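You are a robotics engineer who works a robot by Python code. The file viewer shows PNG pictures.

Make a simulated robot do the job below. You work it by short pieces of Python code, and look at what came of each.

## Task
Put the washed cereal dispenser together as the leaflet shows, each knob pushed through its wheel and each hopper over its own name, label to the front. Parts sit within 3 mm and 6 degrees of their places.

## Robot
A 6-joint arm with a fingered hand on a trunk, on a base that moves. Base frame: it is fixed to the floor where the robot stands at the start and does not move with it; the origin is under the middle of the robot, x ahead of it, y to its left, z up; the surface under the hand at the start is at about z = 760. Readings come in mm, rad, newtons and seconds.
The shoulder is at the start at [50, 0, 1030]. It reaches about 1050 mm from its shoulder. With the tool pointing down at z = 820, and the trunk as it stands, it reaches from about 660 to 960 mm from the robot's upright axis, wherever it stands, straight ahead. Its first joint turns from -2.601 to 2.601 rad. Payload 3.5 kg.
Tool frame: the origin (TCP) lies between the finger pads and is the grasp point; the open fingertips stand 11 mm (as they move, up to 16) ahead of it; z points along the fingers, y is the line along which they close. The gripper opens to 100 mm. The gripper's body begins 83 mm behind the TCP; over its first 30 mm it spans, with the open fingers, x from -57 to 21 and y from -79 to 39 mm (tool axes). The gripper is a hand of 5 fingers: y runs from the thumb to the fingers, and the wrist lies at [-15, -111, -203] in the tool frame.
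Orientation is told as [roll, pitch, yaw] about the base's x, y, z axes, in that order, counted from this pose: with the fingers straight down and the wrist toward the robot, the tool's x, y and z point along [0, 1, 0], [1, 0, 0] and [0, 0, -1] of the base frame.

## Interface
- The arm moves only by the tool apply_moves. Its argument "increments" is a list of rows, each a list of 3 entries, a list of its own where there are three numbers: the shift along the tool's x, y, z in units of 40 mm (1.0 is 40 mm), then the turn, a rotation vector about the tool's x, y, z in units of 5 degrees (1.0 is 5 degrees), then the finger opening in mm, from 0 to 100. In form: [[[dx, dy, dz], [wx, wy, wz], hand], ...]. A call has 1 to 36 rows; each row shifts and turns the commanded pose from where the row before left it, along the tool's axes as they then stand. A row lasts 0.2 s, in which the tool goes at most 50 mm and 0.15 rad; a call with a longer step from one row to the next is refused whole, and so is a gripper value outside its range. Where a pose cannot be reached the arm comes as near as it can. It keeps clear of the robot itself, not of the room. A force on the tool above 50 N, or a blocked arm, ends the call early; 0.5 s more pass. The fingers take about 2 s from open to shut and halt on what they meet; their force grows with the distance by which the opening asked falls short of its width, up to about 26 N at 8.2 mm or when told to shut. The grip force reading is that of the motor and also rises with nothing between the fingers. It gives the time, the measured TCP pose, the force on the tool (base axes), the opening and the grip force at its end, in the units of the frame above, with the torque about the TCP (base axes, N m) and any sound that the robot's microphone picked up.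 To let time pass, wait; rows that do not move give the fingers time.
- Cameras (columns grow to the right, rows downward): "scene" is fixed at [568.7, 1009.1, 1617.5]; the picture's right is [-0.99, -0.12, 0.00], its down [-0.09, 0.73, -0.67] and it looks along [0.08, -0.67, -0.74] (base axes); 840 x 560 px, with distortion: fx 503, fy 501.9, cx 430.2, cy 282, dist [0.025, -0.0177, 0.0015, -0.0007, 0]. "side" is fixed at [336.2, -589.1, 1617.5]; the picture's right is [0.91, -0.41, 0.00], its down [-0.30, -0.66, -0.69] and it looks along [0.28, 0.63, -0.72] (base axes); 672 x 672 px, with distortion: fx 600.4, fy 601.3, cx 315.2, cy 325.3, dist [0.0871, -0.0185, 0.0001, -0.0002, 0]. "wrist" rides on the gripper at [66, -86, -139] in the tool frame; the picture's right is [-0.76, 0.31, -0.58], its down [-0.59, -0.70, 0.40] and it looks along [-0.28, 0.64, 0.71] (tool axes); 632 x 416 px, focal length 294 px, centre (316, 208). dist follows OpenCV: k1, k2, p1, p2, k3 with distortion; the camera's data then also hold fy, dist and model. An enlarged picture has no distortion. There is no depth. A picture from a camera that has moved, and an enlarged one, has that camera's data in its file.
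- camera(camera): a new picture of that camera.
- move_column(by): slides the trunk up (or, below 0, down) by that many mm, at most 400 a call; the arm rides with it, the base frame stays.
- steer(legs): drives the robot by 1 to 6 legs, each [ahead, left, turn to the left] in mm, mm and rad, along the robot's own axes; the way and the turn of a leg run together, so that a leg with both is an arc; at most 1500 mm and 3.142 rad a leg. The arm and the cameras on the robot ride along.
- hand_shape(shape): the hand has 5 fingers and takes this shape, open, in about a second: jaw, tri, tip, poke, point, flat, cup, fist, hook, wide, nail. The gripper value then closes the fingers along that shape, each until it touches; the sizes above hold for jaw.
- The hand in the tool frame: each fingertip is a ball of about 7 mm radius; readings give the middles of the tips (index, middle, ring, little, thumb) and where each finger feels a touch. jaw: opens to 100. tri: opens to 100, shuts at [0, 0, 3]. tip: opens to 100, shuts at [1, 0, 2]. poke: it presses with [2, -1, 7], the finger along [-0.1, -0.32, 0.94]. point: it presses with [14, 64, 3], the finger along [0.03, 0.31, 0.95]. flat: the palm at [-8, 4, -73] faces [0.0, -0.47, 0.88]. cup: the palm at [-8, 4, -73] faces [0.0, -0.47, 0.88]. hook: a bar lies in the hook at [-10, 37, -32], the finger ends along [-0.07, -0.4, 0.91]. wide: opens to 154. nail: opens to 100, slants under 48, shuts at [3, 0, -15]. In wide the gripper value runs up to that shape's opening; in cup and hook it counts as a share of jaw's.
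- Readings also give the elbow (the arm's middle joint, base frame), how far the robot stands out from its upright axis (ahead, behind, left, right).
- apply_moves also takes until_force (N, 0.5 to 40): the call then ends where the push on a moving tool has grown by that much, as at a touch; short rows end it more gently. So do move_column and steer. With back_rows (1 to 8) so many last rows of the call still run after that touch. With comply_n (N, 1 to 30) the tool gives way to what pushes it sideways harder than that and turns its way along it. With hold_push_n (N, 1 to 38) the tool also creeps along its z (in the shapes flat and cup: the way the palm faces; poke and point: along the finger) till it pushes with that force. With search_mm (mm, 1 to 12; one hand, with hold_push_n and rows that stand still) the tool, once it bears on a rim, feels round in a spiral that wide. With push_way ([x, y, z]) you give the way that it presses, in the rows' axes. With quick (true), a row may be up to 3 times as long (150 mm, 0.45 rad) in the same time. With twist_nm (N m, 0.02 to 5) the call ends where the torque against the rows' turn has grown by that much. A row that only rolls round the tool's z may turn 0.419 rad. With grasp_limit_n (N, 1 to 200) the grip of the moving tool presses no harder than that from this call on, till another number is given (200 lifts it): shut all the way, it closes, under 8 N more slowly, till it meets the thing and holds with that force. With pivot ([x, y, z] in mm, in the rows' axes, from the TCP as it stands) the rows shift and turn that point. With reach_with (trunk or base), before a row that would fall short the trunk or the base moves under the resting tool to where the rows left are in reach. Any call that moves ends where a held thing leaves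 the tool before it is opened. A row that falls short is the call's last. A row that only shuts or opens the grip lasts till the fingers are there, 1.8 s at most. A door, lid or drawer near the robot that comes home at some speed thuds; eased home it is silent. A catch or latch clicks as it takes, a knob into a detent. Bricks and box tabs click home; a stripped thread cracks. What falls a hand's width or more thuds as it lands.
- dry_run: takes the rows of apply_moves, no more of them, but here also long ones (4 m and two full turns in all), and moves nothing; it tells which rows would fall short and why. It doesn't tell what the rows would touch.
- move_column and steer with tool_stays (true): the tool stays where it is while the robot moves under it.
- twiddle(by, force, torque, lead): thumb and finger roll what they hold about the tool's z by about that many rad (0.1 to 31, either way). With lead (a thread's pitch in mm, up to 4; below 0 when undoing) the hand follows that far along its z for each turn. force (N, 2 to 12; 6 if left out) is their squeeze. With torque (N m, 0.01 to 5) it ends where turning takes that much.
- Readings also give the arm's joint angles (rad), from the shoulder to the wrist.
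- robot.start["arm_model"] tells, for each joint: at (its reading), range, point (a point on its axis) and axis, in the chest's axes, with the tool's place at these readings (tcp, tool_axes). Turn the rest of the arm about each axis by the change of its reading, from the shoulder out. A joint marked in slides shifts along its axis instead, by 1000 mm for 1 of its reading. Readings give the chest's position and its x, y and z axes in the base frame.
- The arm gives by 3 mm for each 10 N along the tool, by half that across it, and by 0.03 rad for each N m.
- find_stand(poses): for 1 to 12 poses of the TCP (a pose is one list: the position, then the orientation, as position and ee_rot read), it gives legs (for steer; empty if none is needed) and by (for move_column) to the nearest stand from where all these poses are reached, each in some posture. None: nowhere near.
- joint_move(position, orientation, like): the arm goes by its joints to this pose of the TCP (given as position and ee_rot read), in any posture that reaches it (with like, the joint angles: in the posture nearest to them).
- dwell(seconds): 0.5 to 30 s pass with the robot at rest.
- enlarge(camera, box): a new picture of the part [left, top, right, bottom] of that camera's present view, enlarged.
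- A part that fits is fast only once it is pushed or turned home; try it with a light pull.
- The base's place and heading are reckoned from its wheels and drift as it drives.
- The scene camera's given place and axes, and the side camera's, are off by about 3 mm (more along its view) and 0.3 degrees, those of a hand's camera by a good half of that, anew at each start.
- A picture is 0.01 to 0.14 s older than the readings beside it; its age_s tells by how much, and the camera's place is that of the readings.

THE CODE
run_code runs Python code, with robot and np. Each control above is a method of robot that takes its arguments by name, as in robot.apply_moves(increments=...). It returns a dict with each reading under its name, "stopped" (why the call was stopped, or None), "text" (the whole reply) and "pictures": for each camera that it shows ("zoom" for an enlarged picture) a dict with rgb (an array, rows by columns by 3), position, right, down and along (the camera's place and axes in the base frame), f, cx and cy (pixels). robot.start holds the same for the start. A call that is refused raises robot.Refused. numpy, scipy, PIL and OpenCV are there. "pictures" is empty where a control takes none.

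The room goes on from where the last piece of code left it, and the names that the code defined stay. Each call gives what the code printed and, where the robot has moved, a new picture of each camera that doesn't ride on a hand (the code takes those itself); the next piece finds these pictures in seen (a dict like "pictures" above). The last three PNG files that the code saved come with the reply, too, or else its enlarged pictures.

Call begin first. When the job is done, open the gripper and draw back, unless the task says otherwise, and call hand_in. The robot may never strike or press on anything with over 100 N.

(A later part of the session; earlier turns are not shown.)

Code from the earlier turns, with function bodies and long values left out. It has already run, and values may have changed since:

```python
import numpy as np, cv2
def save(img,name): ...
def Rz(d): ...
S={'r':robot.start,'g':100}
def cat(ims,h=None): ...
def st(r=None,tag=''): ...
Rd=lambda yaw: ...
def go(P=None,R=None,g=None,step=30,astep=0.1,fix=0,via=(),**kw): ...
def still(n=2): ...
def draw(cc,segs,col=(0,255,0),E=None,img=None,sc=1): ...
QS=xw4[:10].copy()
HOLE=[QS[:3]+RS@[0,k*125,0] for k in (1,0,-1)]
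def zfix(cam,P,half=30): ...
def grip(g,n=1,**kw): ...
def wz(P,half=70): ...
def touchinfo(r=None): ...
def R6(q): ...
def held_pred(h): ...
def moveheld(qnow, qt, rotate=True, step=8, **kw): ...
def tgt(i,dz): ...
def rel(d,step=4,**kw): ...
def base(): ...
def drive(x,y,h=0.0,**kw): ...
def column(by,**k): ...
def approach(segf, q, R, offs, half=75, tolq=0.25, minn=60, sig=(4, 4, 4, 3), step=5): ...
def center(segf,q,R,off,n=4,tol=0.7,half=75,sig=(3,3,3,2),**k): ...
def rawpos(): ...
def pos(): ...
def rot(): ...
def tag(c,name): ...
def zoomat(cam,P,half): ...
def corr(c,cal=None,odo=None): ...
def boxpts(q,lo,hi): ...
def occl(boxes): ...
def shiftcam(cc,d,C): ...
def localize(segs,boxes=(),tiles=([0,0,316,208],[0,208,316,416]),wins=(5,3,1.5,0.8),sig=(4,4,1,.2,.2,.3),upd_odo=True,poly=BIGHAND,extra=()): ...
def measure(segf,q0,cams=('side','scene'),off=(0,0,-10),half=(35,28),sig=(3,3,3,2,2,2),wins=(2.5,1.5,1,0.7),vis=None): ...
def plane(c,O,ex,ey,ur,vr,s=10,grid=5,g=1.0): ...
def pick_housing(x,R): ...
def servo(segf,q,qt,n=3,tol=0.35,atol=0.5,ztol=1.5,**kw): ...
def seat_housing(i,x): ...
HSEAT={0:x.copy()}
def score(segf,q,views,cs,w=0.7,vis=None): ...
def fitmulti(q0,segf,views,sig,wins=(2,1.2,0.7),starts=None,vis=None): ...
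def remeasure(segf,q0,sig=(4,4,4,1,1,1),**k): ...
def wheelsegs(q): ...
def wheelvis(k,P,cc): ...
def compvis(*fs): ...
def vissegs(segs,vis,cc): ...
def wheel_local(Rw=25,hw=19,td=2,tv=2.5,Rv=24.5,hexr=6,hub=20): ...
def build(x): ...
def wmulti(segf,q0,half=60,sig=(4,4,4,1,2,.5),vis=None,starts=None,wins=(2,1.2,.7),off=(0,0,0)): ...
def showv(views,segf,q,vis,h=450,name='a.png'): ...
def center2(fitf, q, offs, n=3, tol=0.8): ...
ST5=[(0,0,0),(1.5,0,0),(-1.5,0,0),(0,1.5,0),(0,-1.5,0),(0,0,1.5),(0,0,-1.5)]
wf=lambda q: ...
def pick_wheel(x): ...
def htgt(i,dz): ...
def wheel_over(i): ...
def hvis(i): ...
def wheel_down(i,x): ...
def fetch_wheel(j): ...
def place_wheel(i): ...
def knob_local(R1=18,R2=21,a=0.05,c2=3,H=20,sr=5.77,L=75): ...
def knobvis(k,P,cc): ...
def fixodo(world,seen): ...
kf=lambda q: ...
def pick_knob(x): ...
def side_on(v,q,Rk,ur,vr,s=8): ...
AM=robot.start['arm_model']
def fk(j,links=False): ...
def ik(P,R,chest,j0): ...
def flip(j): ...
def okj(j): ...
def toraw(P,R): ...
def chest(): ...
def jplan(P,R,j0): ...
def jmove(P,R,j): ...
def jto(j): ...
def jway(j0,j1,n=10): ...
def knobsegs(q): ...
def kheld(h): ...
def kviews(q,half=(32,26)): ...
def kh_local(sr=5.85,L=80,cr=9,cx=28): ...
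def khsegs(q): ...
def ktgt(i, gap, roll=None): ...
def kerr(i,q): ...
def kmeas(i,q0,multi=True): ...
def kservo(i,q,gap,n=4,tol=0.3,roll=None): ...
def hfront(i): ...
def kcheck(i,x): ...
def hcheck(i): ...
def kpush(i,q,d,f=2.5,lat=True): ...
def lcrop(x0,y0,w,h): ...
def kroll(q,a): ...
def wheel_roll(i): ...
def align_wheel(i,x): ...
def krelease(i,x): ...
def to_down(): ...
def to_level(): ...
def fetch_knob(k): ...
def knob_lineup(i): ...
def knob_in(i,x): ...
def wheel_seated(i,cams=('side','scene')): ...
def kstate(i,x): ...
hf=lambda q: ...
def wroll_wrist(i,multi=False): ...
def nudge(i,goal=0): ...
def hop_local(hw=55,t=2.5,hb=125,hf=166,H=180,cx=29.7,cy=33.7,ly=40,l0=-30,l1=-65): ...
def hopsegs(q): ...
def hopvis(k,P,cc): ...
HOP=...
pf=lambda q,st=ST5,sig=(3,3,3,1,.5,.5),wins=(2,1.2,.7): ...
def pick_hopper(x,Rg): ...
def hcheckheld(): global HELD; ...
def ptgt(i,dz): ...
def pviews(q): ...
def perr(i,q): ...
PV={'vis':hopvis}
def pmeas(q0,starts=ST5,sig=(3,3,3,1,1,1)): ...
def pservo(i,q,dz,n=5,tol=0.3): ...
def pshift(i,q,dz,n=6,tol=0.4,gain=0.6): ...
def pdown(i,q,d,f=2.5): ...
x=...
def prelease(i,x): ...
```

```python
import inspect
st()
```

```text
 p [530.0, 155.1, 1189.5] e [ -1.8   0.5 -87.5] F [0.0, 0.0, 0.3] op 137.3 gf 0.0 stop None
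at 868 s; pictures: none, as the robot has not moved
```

```python
from PIL import Image
a=robot.camera(camera='scene')['pictures']['scene']['rgb'];b=robot.camera(camera='side')['pictures']['side']['rgb']
Image.fromarray(a).resize((1260,840),Image.LANCZOS).save('a.png');Image.fromarray(b).resize((1008,1008),Image.LANCZOS).save('b.png')
print(S['odo'],base(),S['r'].keys());print(S['r'].get('elbow'),S['r'].get('joints'))
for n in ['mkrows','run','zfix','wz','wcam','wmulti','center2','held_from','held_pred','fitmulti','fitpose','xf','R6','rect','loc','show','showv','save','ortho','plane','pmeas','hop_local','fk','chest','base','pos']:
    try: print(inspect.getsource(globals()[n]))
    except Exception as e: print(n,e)
```

```text
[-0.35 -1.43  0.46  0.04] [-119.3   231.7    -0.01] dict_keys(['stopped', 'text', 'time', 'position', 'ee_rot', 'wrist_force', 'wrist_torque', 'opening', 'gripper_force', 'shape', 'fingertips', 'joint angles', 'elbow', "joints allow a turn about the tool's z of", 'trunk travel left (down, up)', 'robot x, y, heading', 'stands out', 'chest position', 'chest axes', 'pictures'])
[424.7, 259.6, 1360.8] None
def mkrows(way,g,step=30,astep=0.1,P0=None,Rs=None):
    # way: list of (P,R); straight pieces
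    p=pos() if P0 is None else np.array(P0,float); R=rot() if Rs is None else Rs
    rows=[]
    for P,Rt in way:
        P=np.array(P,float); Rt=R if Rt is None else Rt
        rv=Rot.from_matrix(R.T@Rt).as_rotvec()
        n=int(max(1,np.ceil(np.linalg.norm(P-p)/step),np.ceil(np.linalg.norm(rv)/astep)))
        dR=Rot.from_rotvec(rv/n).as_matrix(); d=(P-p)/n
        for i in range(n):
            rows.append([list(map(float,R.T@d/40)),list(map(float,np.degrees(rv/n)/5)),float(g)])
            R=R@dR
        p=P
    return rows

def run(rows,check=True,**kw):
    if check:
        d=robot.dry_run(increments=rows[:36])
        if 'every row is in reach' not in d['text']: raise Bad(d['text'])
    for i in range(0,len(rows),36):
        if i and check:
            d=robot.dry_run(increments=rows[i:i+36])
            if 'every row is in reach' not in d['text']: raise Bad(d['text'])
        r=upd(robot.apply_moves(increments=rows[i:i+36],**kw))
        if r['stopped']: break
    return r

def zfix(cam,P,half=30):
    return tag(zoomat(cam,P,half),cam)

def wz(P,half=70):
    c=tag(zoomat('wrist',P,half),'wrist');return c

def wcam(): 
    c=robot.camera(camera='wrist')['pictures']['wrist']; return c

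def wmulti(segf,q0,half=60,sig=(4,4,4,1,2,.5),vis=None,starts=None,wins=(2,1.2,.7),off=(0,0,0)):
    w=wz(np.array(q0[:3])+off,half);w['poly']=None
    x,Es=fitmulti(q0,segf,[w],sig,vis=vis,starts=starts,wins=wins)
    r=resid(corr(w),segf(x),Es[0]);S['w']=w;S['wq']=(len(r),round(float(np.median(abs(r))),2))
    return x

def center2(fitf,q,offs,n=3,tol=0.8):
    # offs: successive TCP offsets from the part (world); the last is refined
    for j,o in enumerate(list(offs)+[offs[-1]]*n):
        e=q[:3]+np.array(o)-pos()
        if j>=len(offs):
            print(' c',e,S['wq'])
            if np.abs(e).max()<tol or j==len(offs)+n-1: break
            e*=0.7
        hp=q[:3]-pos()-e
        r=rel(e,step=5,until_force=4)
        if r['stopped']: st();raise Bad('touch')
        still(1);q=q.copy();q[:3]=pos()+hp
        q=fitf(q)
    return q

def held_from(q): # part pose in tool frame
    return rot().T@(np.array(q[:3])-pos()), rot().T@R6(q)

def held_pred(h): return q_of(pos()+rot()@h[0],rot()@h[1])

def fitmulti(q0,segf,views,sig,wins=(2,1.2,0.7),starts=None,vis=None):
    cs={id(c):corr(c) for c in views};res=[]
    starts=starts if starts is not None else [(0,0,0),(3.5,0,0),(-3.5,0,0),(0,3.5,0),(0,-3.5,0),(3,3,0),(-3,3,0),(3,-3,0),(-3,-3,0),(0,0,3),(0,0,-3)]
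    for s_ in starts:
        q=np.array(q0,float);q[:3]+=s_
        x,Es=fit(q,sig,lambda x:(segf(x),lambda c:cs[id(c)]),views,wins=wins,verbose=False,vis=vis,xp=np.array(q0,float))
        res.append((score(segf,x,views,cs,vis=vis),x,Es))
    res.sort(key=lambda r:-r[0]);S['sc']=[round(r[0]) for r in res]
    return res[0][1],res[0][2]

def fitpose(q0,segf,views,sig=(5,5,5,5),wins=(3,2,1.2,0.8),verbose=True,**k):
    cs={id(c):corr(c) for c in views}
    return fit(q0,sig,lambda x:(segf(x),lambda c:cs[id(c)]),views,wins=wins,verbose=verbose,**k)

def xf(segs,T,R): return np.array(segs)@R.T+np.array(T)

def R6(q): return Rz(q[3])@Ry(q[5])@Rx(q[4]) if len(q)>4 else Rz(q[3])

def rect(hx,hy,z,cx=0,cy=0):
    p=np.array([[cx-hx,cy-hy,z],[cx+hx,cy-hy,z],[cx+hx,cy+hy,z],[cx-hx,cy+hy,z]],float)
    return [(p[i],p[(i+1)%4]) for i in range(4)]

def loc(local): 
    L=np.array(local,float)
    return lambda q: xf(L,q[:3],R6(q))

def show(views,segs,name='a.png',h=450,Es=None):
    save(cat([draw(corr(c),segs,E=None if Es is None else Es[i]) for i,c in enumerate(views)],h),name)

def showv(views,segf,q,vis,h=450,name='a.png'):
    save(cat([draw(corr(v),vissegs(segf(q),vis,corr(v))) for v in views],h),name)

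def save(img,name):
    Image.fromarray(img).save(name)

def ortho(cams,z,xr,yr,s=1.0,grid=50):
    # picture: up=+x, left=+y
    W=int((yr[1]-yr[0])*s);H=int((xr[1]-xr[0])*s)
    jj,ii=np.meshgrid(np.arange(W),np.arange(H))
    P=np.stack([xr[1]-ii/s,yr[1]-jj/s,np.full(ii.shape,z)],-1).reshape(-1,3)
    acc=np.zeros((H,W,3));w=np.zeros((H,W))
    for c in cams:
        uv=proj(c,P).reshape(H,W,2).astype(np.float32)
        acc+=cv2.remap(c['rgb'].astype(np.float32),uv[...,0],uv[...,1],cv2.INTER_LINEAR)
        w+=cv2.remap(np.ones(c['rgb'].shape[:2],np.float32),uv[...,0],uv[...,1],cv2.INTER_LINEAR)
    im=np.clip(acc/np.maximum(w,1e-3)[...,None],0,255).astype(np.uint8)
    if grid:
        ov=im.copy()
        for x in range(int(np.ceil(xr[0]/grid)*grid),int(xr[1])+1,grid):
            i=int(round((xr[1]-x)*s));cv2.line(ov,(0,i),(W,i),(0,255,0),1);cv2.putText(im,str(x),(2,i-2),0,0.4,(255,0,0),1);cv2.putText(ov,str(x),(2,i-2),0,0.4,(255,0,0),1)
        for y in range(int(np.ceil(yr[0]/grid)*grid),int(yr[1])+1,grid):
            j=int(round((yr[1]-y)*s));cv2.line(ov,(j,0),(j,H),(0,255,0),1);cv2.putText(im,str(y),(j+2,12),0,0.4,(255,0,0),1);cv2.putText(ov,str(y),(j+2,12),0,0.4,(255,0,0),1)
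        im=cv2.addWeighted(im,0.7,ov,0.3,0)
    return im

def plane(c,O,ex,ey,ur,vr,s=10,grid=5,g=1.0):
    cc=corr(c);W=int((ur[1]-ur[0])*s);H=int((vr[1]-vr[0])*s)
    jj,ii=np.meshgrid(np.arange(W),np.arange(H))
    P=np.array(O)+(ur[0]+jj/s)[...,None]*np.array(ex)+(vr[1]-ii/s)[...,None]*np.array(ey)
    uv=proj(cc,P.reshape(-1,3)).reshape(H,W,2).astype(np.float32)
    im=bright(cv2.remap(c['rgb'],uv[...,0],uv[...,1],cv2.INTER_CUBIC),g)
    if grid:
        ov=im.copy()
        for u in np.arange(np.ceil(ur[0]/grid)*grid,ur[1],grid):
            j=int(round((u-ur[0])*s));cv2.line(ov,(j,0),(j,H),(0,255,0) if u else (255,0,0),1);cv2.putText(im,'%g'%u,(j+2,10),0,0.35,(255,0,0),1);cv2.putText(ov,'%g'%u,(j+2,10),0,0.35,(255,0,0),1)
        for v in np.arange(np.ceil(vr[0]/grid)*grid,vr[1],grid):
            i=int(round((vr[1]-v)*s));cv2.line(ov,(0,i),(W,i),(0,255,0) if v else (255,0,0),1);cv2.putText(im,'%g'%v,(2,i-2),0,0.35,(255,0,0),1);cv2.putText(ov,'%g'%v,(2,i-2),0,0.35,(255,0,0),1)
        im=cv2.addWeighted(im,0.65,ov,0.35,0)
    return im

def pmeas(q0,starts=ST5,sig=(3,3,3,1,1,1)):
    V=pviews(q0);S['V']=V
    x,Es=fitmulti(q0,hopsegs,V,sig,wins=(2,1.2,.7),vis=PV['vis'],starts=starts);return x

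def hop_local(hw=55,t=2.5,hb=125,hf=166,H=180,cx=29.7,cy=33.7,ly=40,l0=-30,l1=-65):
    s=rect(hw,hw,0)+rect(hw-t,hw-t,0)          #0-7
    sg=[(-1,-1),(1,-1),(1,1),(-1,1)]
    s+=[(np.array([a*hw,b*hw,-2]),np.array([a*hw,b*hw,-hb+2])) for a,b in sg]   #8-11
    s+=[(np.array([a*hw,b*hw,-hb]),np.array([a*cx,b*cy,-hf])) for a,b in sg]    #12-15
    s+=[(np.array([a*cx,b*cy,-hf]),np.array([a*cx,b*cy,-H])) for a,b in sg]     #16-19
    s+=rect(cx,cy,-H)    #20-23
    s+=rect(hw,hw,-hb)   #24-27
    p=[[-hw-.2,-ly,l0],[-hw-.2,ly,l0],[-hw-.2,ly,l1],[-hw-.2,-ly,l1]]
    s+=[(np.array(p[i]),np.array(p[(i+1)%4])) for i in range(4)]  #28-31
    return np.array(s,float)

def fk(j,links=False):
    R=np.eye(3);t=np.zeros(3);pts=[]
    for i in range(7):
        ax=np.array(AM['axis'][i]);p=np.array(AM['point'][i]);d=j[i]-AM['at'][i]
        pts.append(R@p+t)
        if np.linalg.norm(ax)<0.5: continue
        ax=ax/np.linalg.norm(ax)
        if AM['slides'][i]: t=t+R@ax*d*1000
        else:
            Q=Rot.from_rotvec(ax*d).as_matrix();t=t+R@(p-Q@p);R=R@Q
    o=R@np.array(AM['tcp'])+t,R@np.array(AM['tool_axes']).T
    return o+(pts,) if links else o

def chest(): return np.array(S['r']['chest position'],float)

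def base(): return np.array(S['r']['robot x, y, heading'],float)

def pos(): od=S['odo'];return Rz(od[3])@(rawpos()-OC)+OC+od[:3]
at 868 s; pictures: a.png, b.png
```

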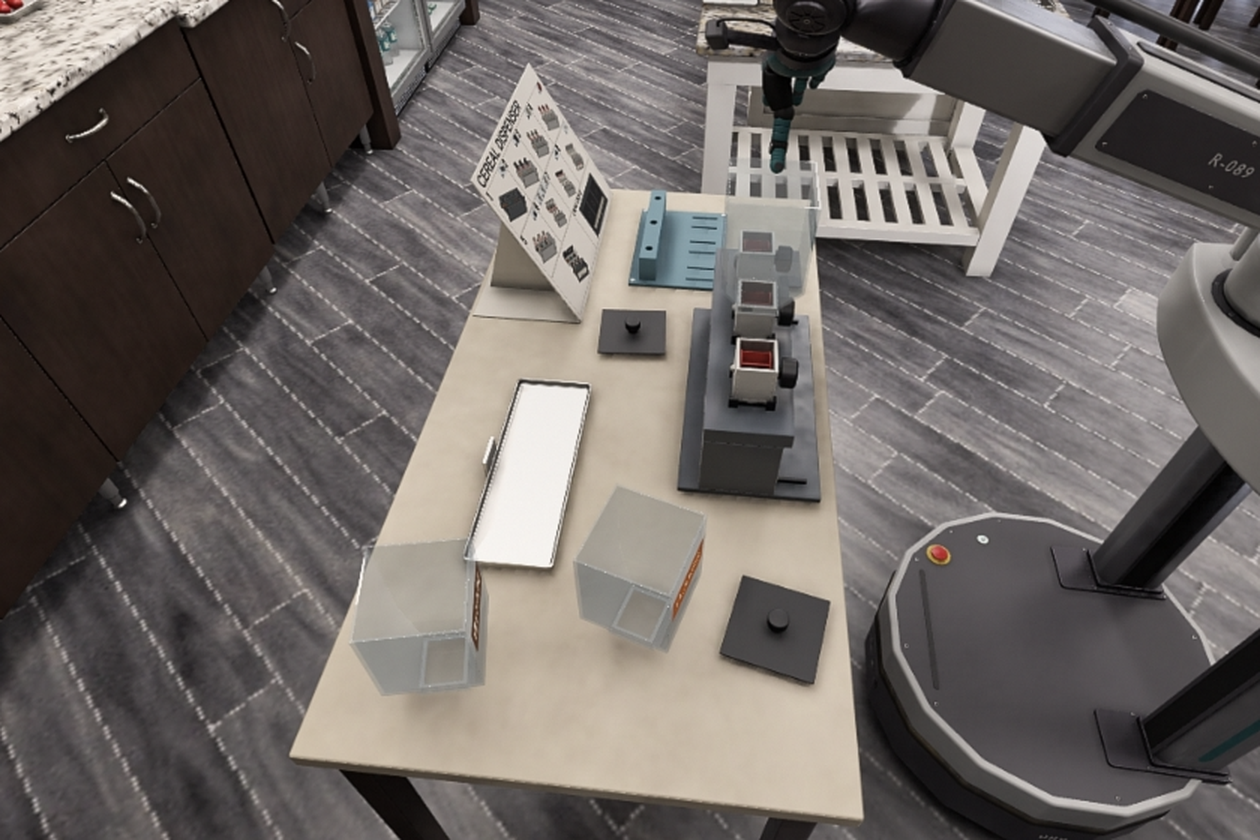

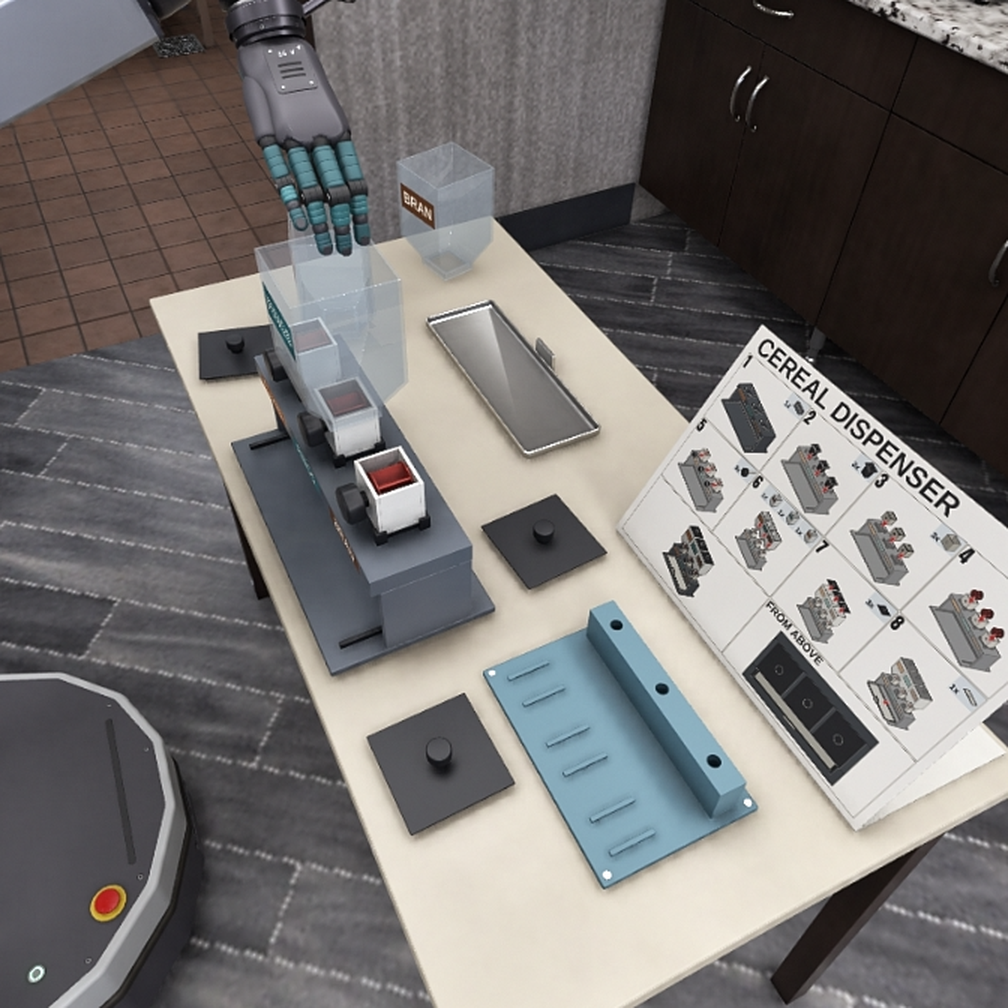

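```python
print(AM);print(S['r']['joint angles'],chest(),S['r']['stands out'],S['r']["joints allow a turn about the tool's z of"])
def sol(P,R,b,shz=None,j0=None):
    # b: base x,y,heading(deg)
    Q=Rz(b[2]);c0=Rz(-np.degrees(base()[2]))@(chest()-np.r_[base()[:2],0]);c=np.r_[b[0],b[1],0]+Q@c0
    if shz is not None: c[2]+=shz
    best=None
    for j5 in (0,1,-1,2,-2):
      for j7 in (0,2,-2):
        j=np.array([0,0,0,0.3,j5,-1,j7],float) if j0 is None else np.array(j0)
        j=ik(Q.T@(np.array(P)-c),Q.T@R,np.zeros(3),j)
        p,Rr=fk(j)
        if np.linalg.norm(p-Q.T@(np.array(P)-c))<1 and j[5]<0: return j,okj(j)
    return None,False
for b,P,yw in [((0,-400,0),(715,35,785),95),((0,-400,0),(715,35,785),80),((0,-350,0),(715,35,785),80),((-100,300,0),(629,558,926),-15),((-160,250,0),(518,282,1130),1.6),((-20,350,0),(850,647,926),13),((-160,50,0),(525,32,1130),1.6),((-160,150,0),(525,157,1340),1.6)]:
    j,ok=sol(P,Rd(yw),b);print(b,P,yw,None if j is None else np.round(j,2),ok)
```

```text
{'at': [-0.77737, 1.96751, 0.0, 0.18134, -0.4372, -1.48336, 0.70703], 'range': [[-2.56563, 2.56563], [0.66323, 2.40855], [0.0, 0.0], [0.0, 0.33161], [-2.86234, 2.86234], [-2.00713, 2.00713], [-3.00197, 3.00197]], 'point': [[50.8, -1.5, -129.7], [50.9, -1.7, 0.3], [287.7, 231.0, 139.5], [420.1, 361.1, 217.4], [420.1, 361.1, 217.4], [485.9, 425.7, 256.1], [525.0, 425.8, 204.1]], 'axis': [[-0.0009, 0.0016, -1.0], [0.7014, -0.7128, -0.0017], [0.0, 0.0, 0.0], [0.6578, 0.6463, 0.3868], [0.6578, 0.6463, 0.3868], [0.5191, -0.7611, 0.3889], [0.6011, 0.0017, -0.7992]], 'slides': [False, False, False, True, False, False, False], 'tcp': [596.9, 441.2, 53.1], 'tool_axes': [[0.0, 1.0, 0.0021], [1.0, 0.0, -0.0009], [-0.0009, 0.0021, -1.0]]}
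[-0.061, 1.892, 0.0, 0.141, -0.672, -1.859, 1.361] [-122.6  232.6 1196. ] [736.0, 347.0, 310.0, 310.0] [0.175, -2.269]
(0, -400, 0) (715, 35, 785) 95 [-0.44  1.31  0.    0.31  0.67 -1.15 -1.45] True
(0, -400, 0) (715, 35, 785) 80 [-0.45  1.3   0.    0.29  0.62 -0.98 -1.22] True
(0, -350, 0) (715, 35, 785) 80 [-0.39  1.29  0.    0.27  0.64 -1.01 -1.28] True
(-100, 300, 0) (629, 558, 926) -15 [-0.45  1.46  0.    0.16 -0.49 -1.    0.88] True
(-160, 250, 0) (518, 282, 1130) 1.6 [-0.03  1.83  0.    0.06 -0.   -1.18  0.  ] True
(-20, 350, 0) (850, 647, 926) 13 [-0.35  1.48  0.    0.29 -0.1  -0.84  0.16] True
(-160, 50, 0) (525, 32, 1130) 1.6 [ 0.07  1.83  0.    0.07  0.06 -1.18 -0.1 ] True
(-160, 150, 0) (525, 157, 1340) 1.6 [ 0.02  2.15  0.    0.15  0.03 -1.51 -0.04] True
at 868 s; pictures: none, as the robot has not moved
```

```python
go([540,420,1200],Rd(-60),g=140)
drive(-170,250,0)
q=np.array(HOP['F'],float);print(q);Rg=Rd(q[3])
go(q[:3]+[0,0,130],Rg,g=140);st()
V=[zfix('side',q[:3]-[0,0,90],85),zfix('scene',q[:3]-[0,0,90],110),wz(q[:3]-[0,0,30],120)]
showv(V,hopsegs,q,hopvis,h=450)
```

```text
base [-174.9  248.6   -0. ] None
[629.54 558.12 938.25 -15.51   0.01  -0.  ]
 p [630.8, 562.0, 1063.3] e [ -0.3   0.1 -15.2] F [0.9, -0.3, -0.7] op 140.1 gf 0.1 stop None
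at 874 s; pictures: scene, side, a.png
```

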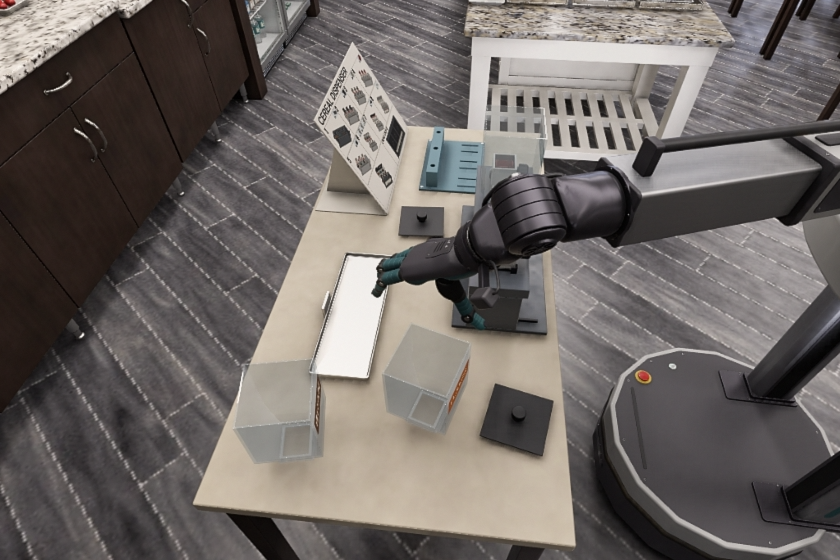

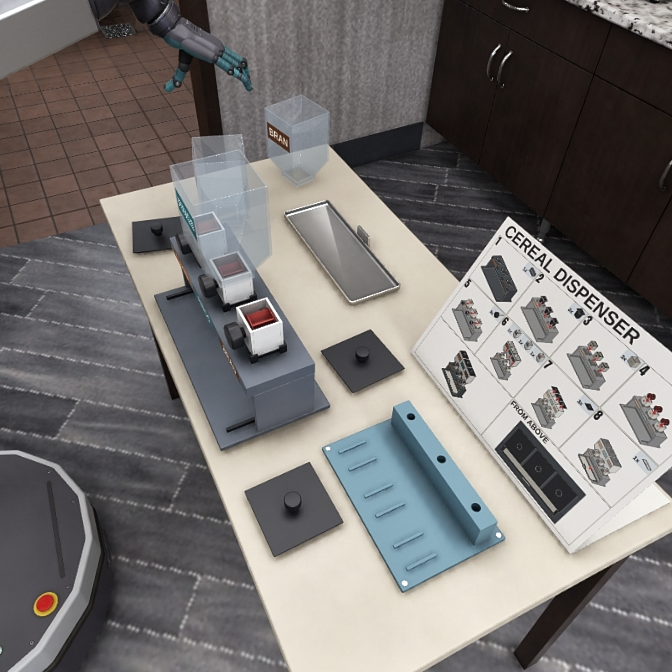

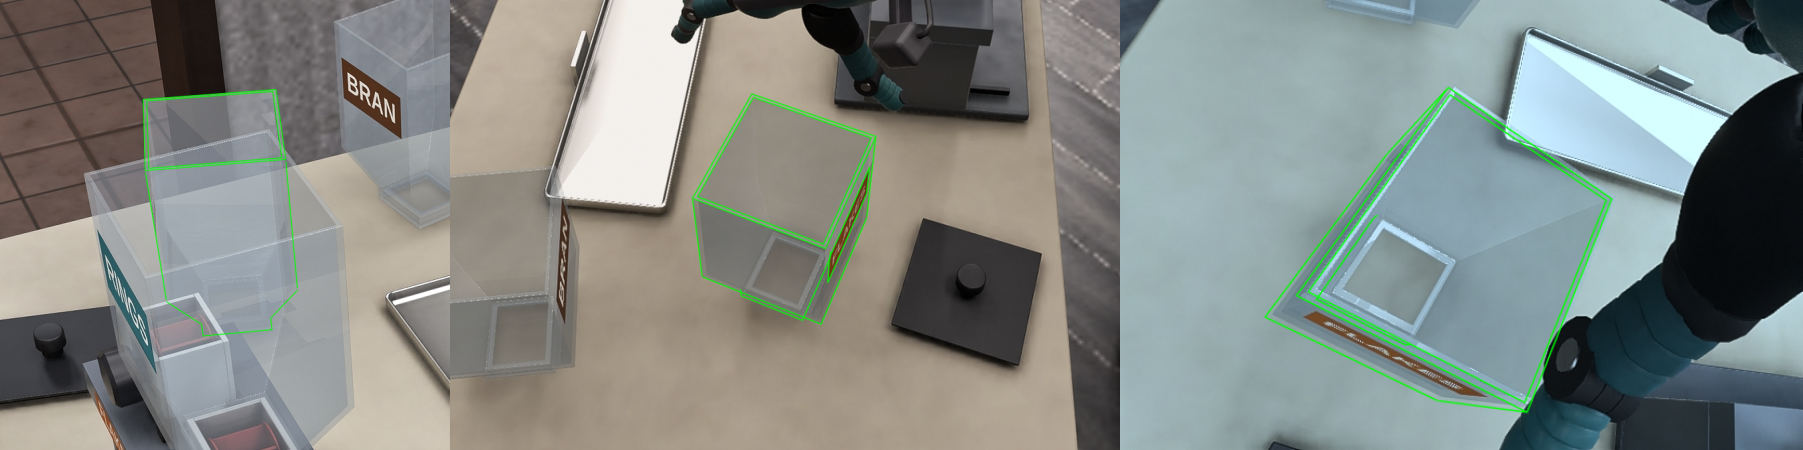

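```python
go(q[:3]+Rg@[10,0,0]+[0,0,45],Rg,step=15);still(2)
x=pf(q,st=None,sig=(6,6,3,1.5,.3,.3),wins=(4,2,1.2,.7));print(x,x-q,S['wq'],S['sc'])
showv([S['w']],hopsegs,x,hopvis,h=700)
```

```text
[631.26 555.37 938.51 -15.32   0.09  -0.04] [ 1.72 -2.75  0.27  0.19  0.08 -0.04] (421, 0.14) [308, 308, 240, 216, 203, 199, 185, 176, 176, 158, 120]
at 876 s; pictures: scene, side, a.png
```

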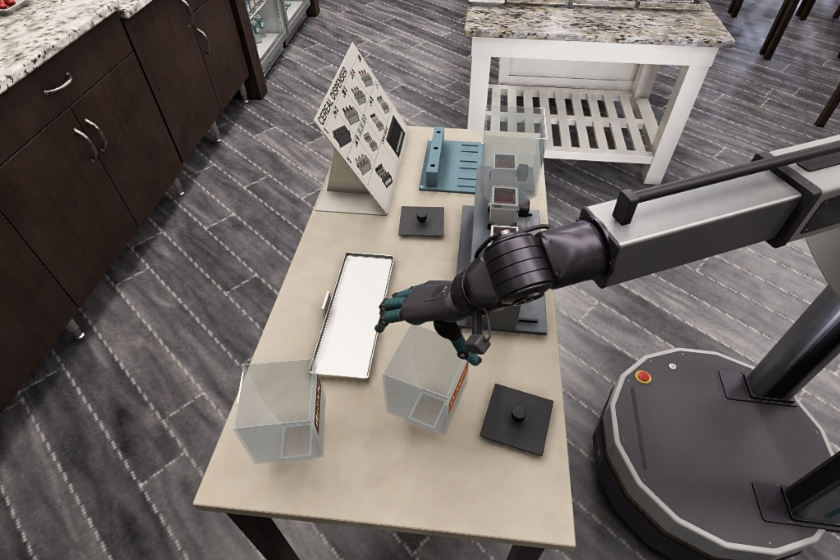

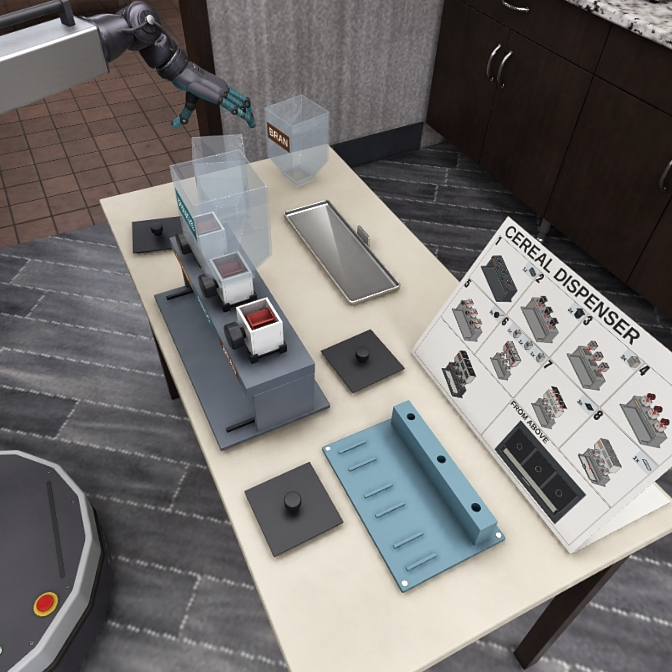

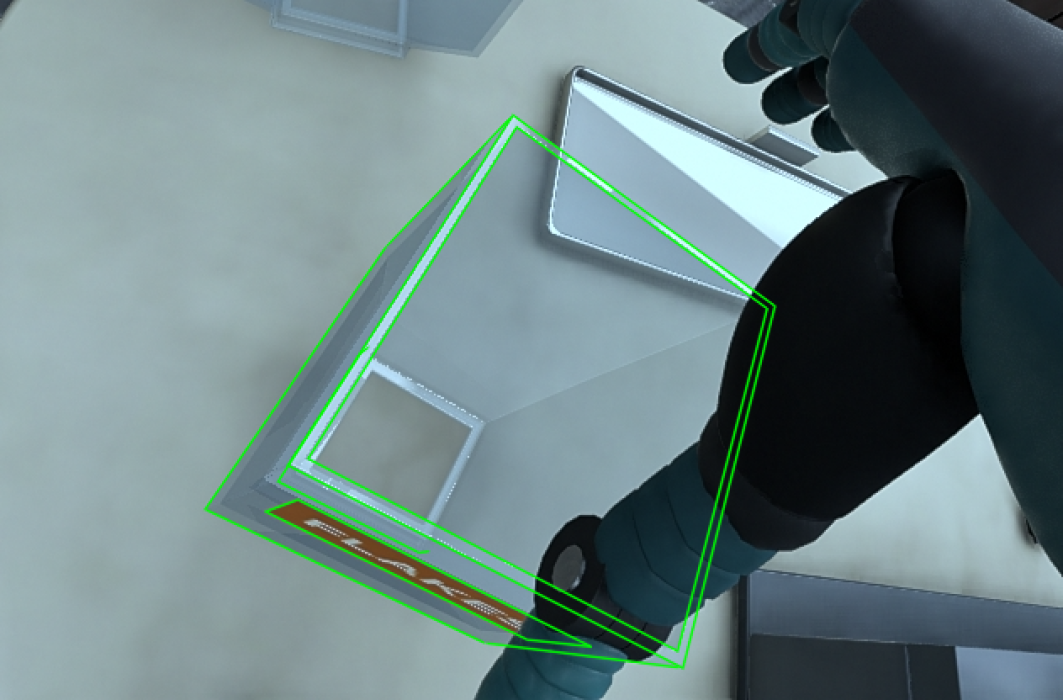

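```python
fixodo(q,x)
HELD=pick_hopper(q.copy(),Rg)
showv([S['w']],hopsegs,held_pred(HELD),hopvis,h=600)
```

```text
c [-0.86  1.17  2.61] (452, 0.12)
 c [-0.85 -0.11  1.75] (449, 0.11)
 p [634.0, 565.2, 925.8] e [  0.3  -0.2 -15.8] F [0.8, 0.0, 3.6] op 106.7 gf 16.4 stop None
['fingertips: [[6.5, 61.7, -2.8], [-10.8, 60.2, 1.7], [-27.1, 62.0, -2.7], [-43.4, 51.6, -19.6], [0.2, -61.3, 1.6]]', 'touch: [[7.7, 54.3, -13.2], [-11.1, 54.5, -14.1], [-28.6, 53.7, -13.5], -, [-0.6, -55.8, 0.0]]']
[ -8.36  -1.36 -12.7 ] [-15.94   0.06   0.15] (418, 0.1)
[0.17, 0.12, -2.45] [0.03, 0.0, 0.0]
[ -9.66  -0.94 -11.25] [-16.16  -0.14   0.47] (418, 0.11)
 p [634.2, 565.2, 936.1] e [  0.2   0.1 -15.9] F [-0.1, -0.4, -2.6] op 106.2 gf 15.9 stop None
touch: [[6.8, 54.1, -11.5], [-10.2, 55.0, -11.1], [-27.4, 53.9, -12.3], -, [-0.5, -56.6, -0.3]]
at 889 s; pictures: scene, side, a.png
```

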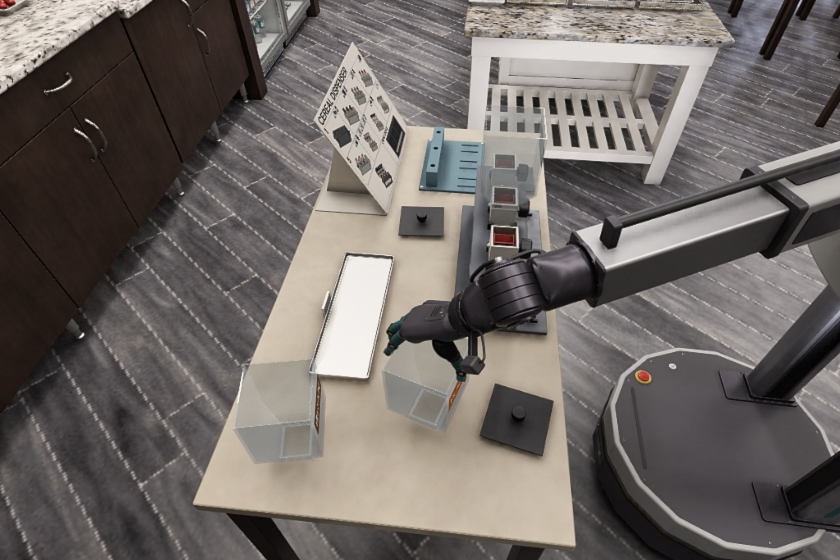

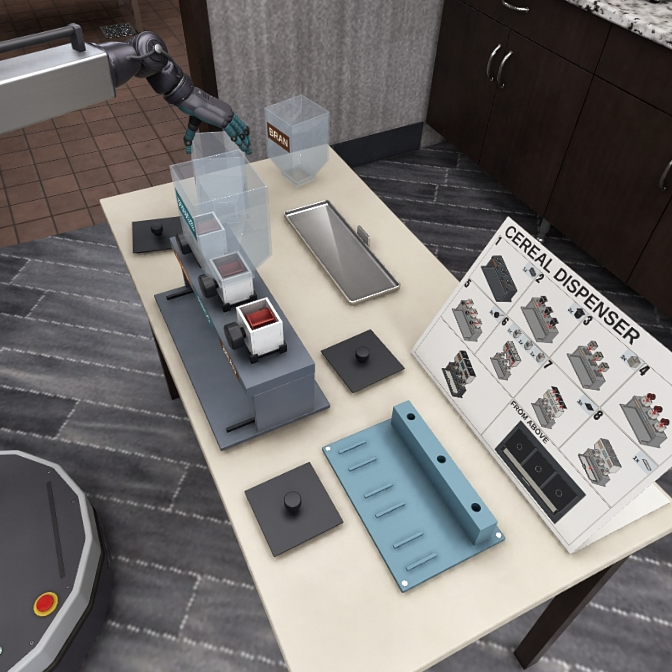

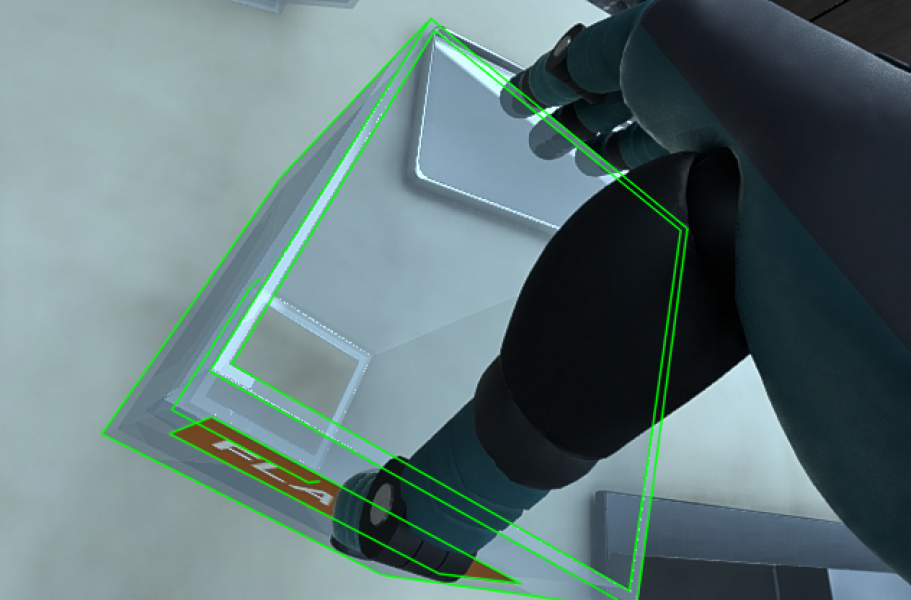

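```python
rel([0,0,40],step=8);rel([0,0,200],step=18);hcheckheld()
t=ptgt(0,35);t1=t.copy();t1[1]+=130
moveheld(held_pred(HELD),t1,step=15,astep=.06);hcheckheld()
t1=ptgt(0,30);t1[1]+=25
moveheld(held_pred(HELD),t1,step=12,astep=.06);still(2);hcheckheld()
q0=held_pred(HELD);V=pviews(q0);x,_=fitmulti(q0,hopsegs,V,(5,5,5,1.5,1.5,1.5),wins=(3,2,1.2,.7),vis=hopvis)
print(x-q0,perr(0,x),S['sc'],PV)
showv(V,hopsegs,x,hopvis,h=450)
```

```text
held [ -7.84  -0.79 -10.67] [ 0.1  -0.09  0.1 ] (444, 0.1) touch: [[6.9, 54.9, -12.4], [-10.9, 53.8, -12.4], [-27.9, 54.1, -12.3], -, [-0.2, -56.1, -0.4]] 16.0
held [ -7.42   0.28 -10.99] [-0.03  0.13 -0.03] (435, 0.1) touch: [[7.2, 54.1, -12.3], [-11.2, 53.5, -12.3], [-28.5, 53.7, -12.5], -, [-0.9, -55.5, 0.3]] 16.0
held [ -8.46  -0.07 -10.86] [ 0.82 -0.05 -0.29] (438, 0.1) touch: [[7.1, 53.6, -12.2], [-10.4, 53.8, -11.7], [-28.0, 53.9, -11.8], -, [1.2, -55.8, 0.5]] 15.5
[-0.29  0.35 -0.82 -0.36 -0.16 -0.08] [ 0.86 25.25 27.78 -0.52  0.77 -0.42] [714, 712, 711, 663, 661, 480, 474, 430, 413, 374, 335] {'vis': <function hopvis at 0x7fcf86410040>}
at 899 s; pictures: scene, side
```

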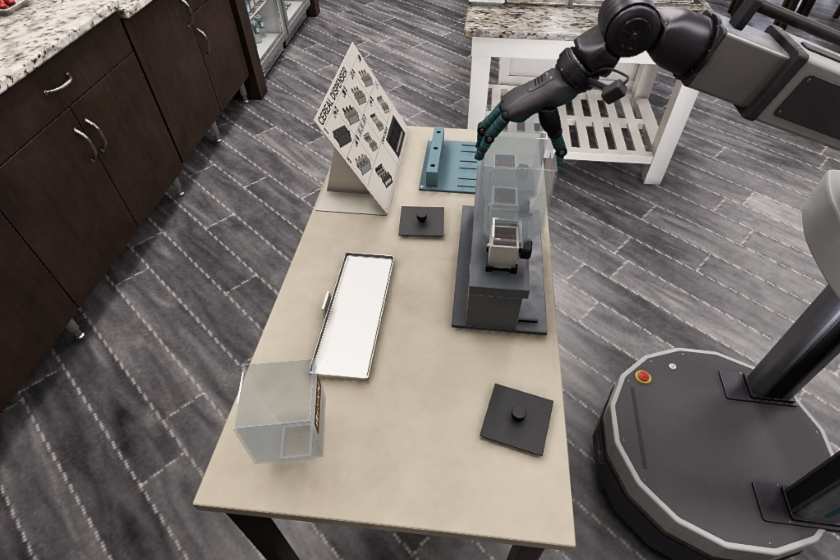

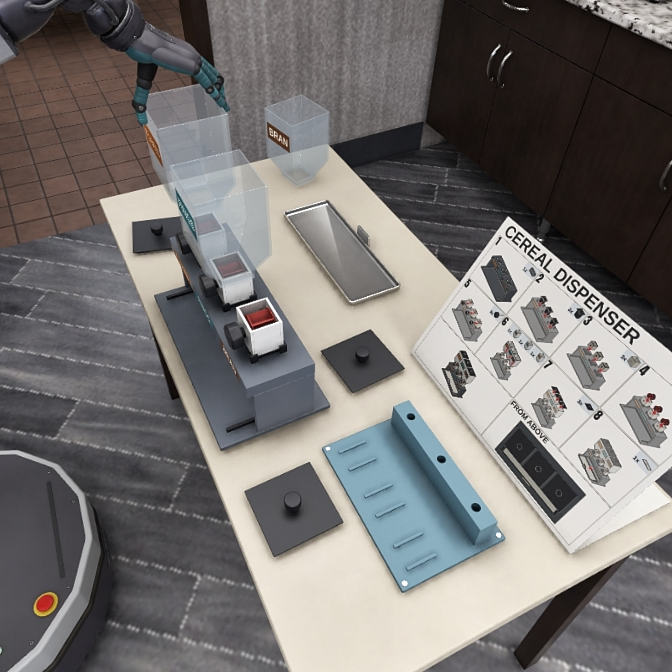

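```python
x=pservo(0,x,14,n=1)
V=S['V'];ims=[draw(corr(v),vissegs(hopsegs(x),hopvis,corr(v))) for v in V]
save(cat(ims[:2],600),'a.png');save(cat(ims[2:],600),'b.png')
```

```text
collar [ 1.78  0.05 13.61  0.41 -0.18 -0.1 ] [808, 807, 806] [0.4, -0.5, -2.3]
at 901 s; pictures: scene, side, a.png, b.png
```

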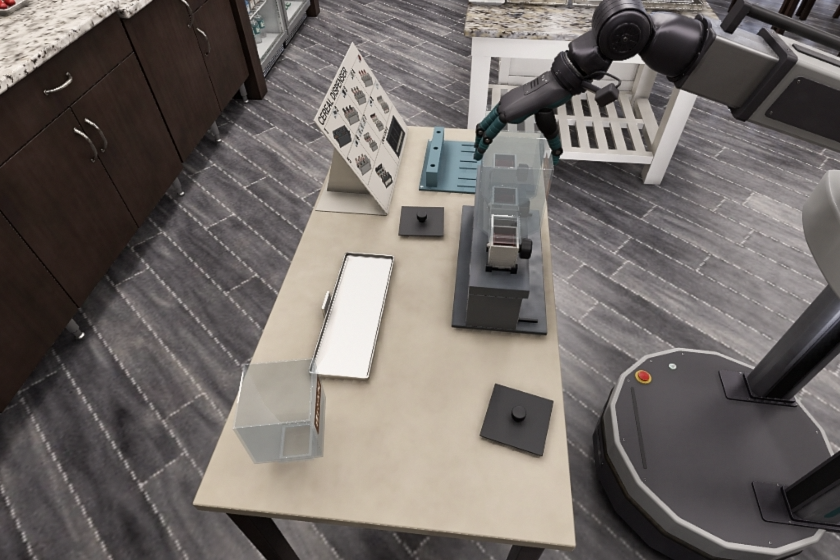

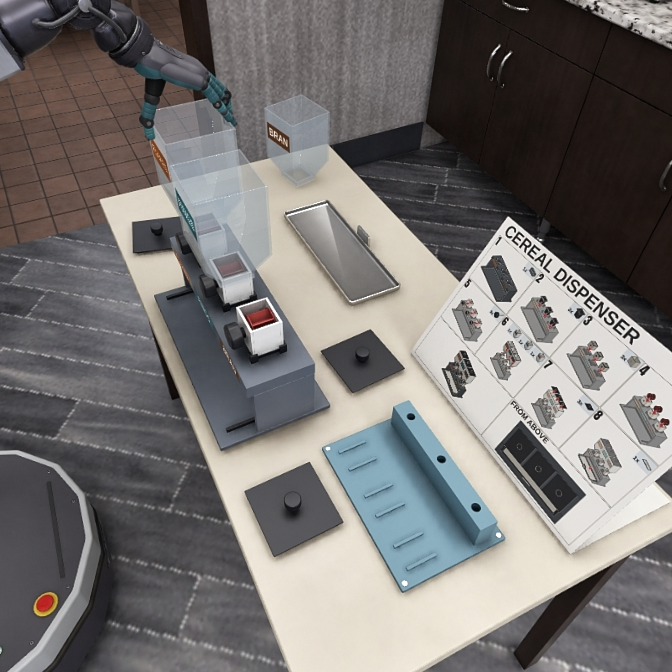

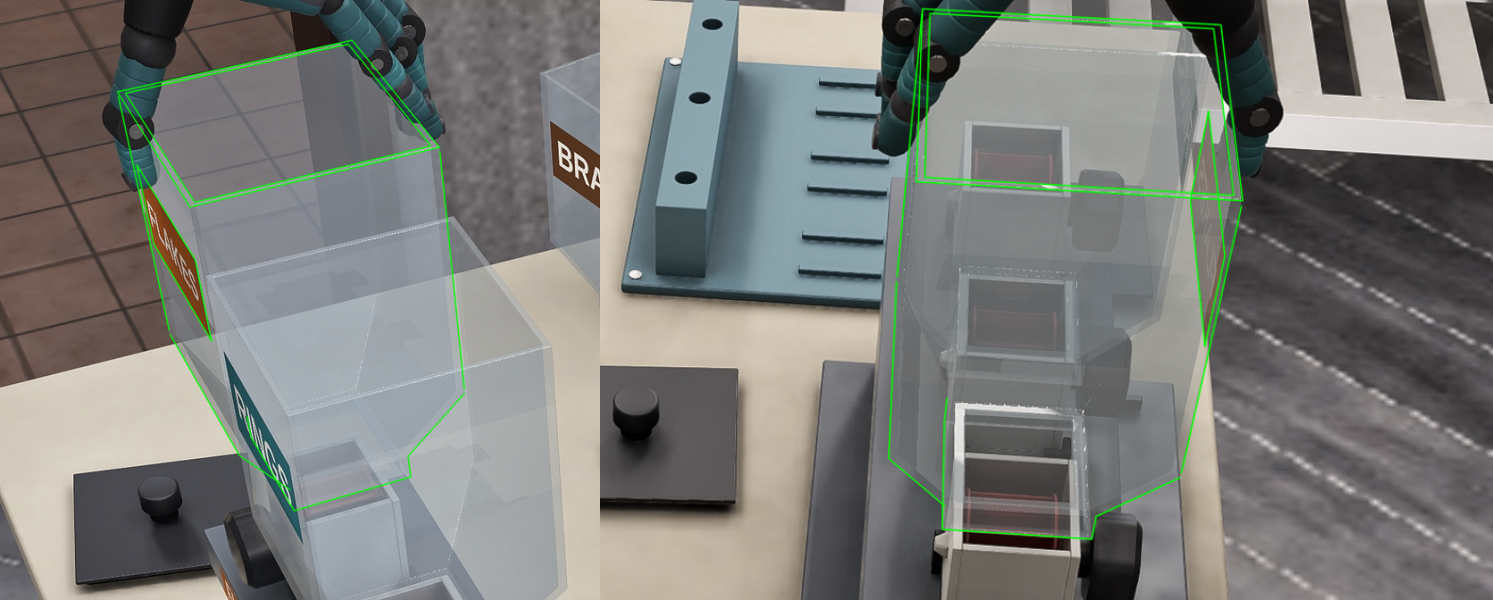

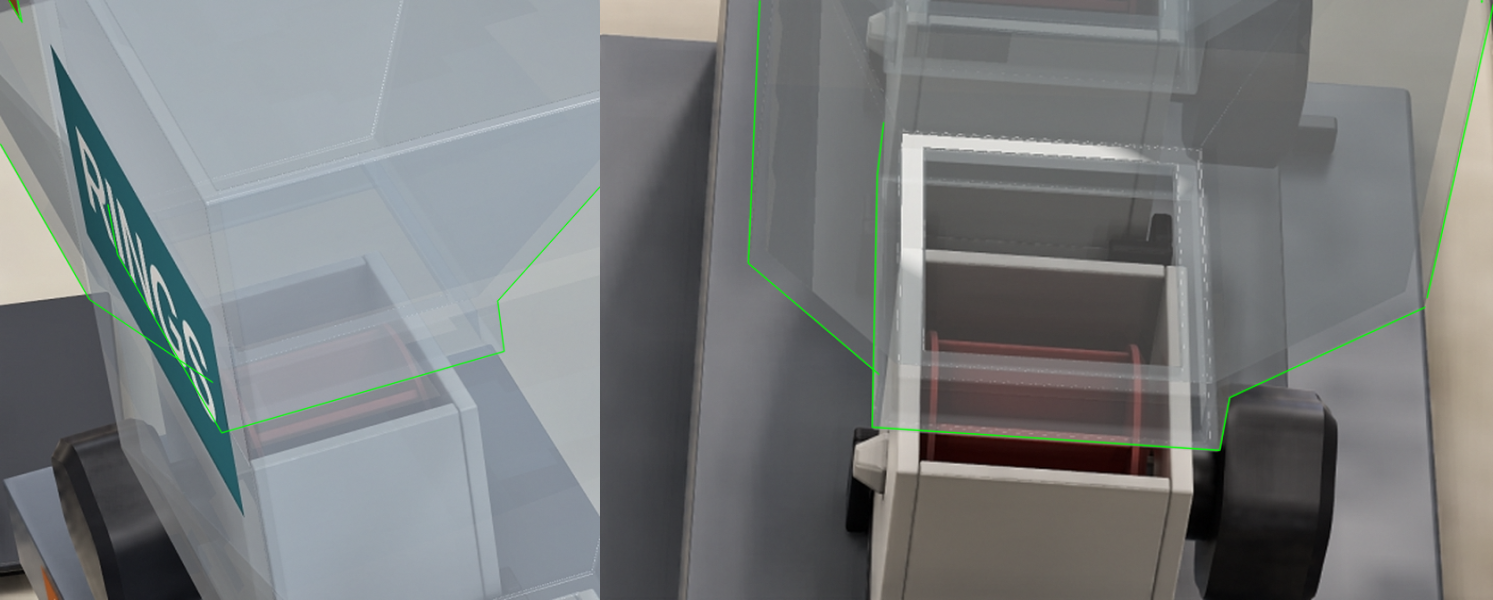

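```python
x=pshift(0,x,2.5)
e=perr(0,x);print(e)
if np.abs(e[:2]).max()<0.6:
    x,stp=pdown(0,x,6)
V=S['V'];ims=[draw(corr(v),vissegs(hopsegs(x),hopvis,corr(v))) for v in V]
save(cat(ims[2:],600),'b.png')
```

```text
collar [ 0.09  0.35  5.11  0.4  -0.2  -0.08] [779, 778]
 collar [-0.63  0.54  3.79  0.41 -0.1  -0.06] [780, 780]
 collar [-1.59  4.38  2.28 -0.06  1.07  0.11] [775, 630]
 collar [0.56 0.84 1.71 0.17 0.98 0.07] [765, 765]
 collar [0.21 0.28 2.85 0.79 1.04 0.08] [820, 820]
[0.21 0.28 2.85 0.79 1.04 0.08]
down [-0.54  0.57 -4.38  0.15  1.16  0.24] [744, 744]  [0.09, -0.09, -2.58]
at 910 s; pictures: scene, side, b.png
```

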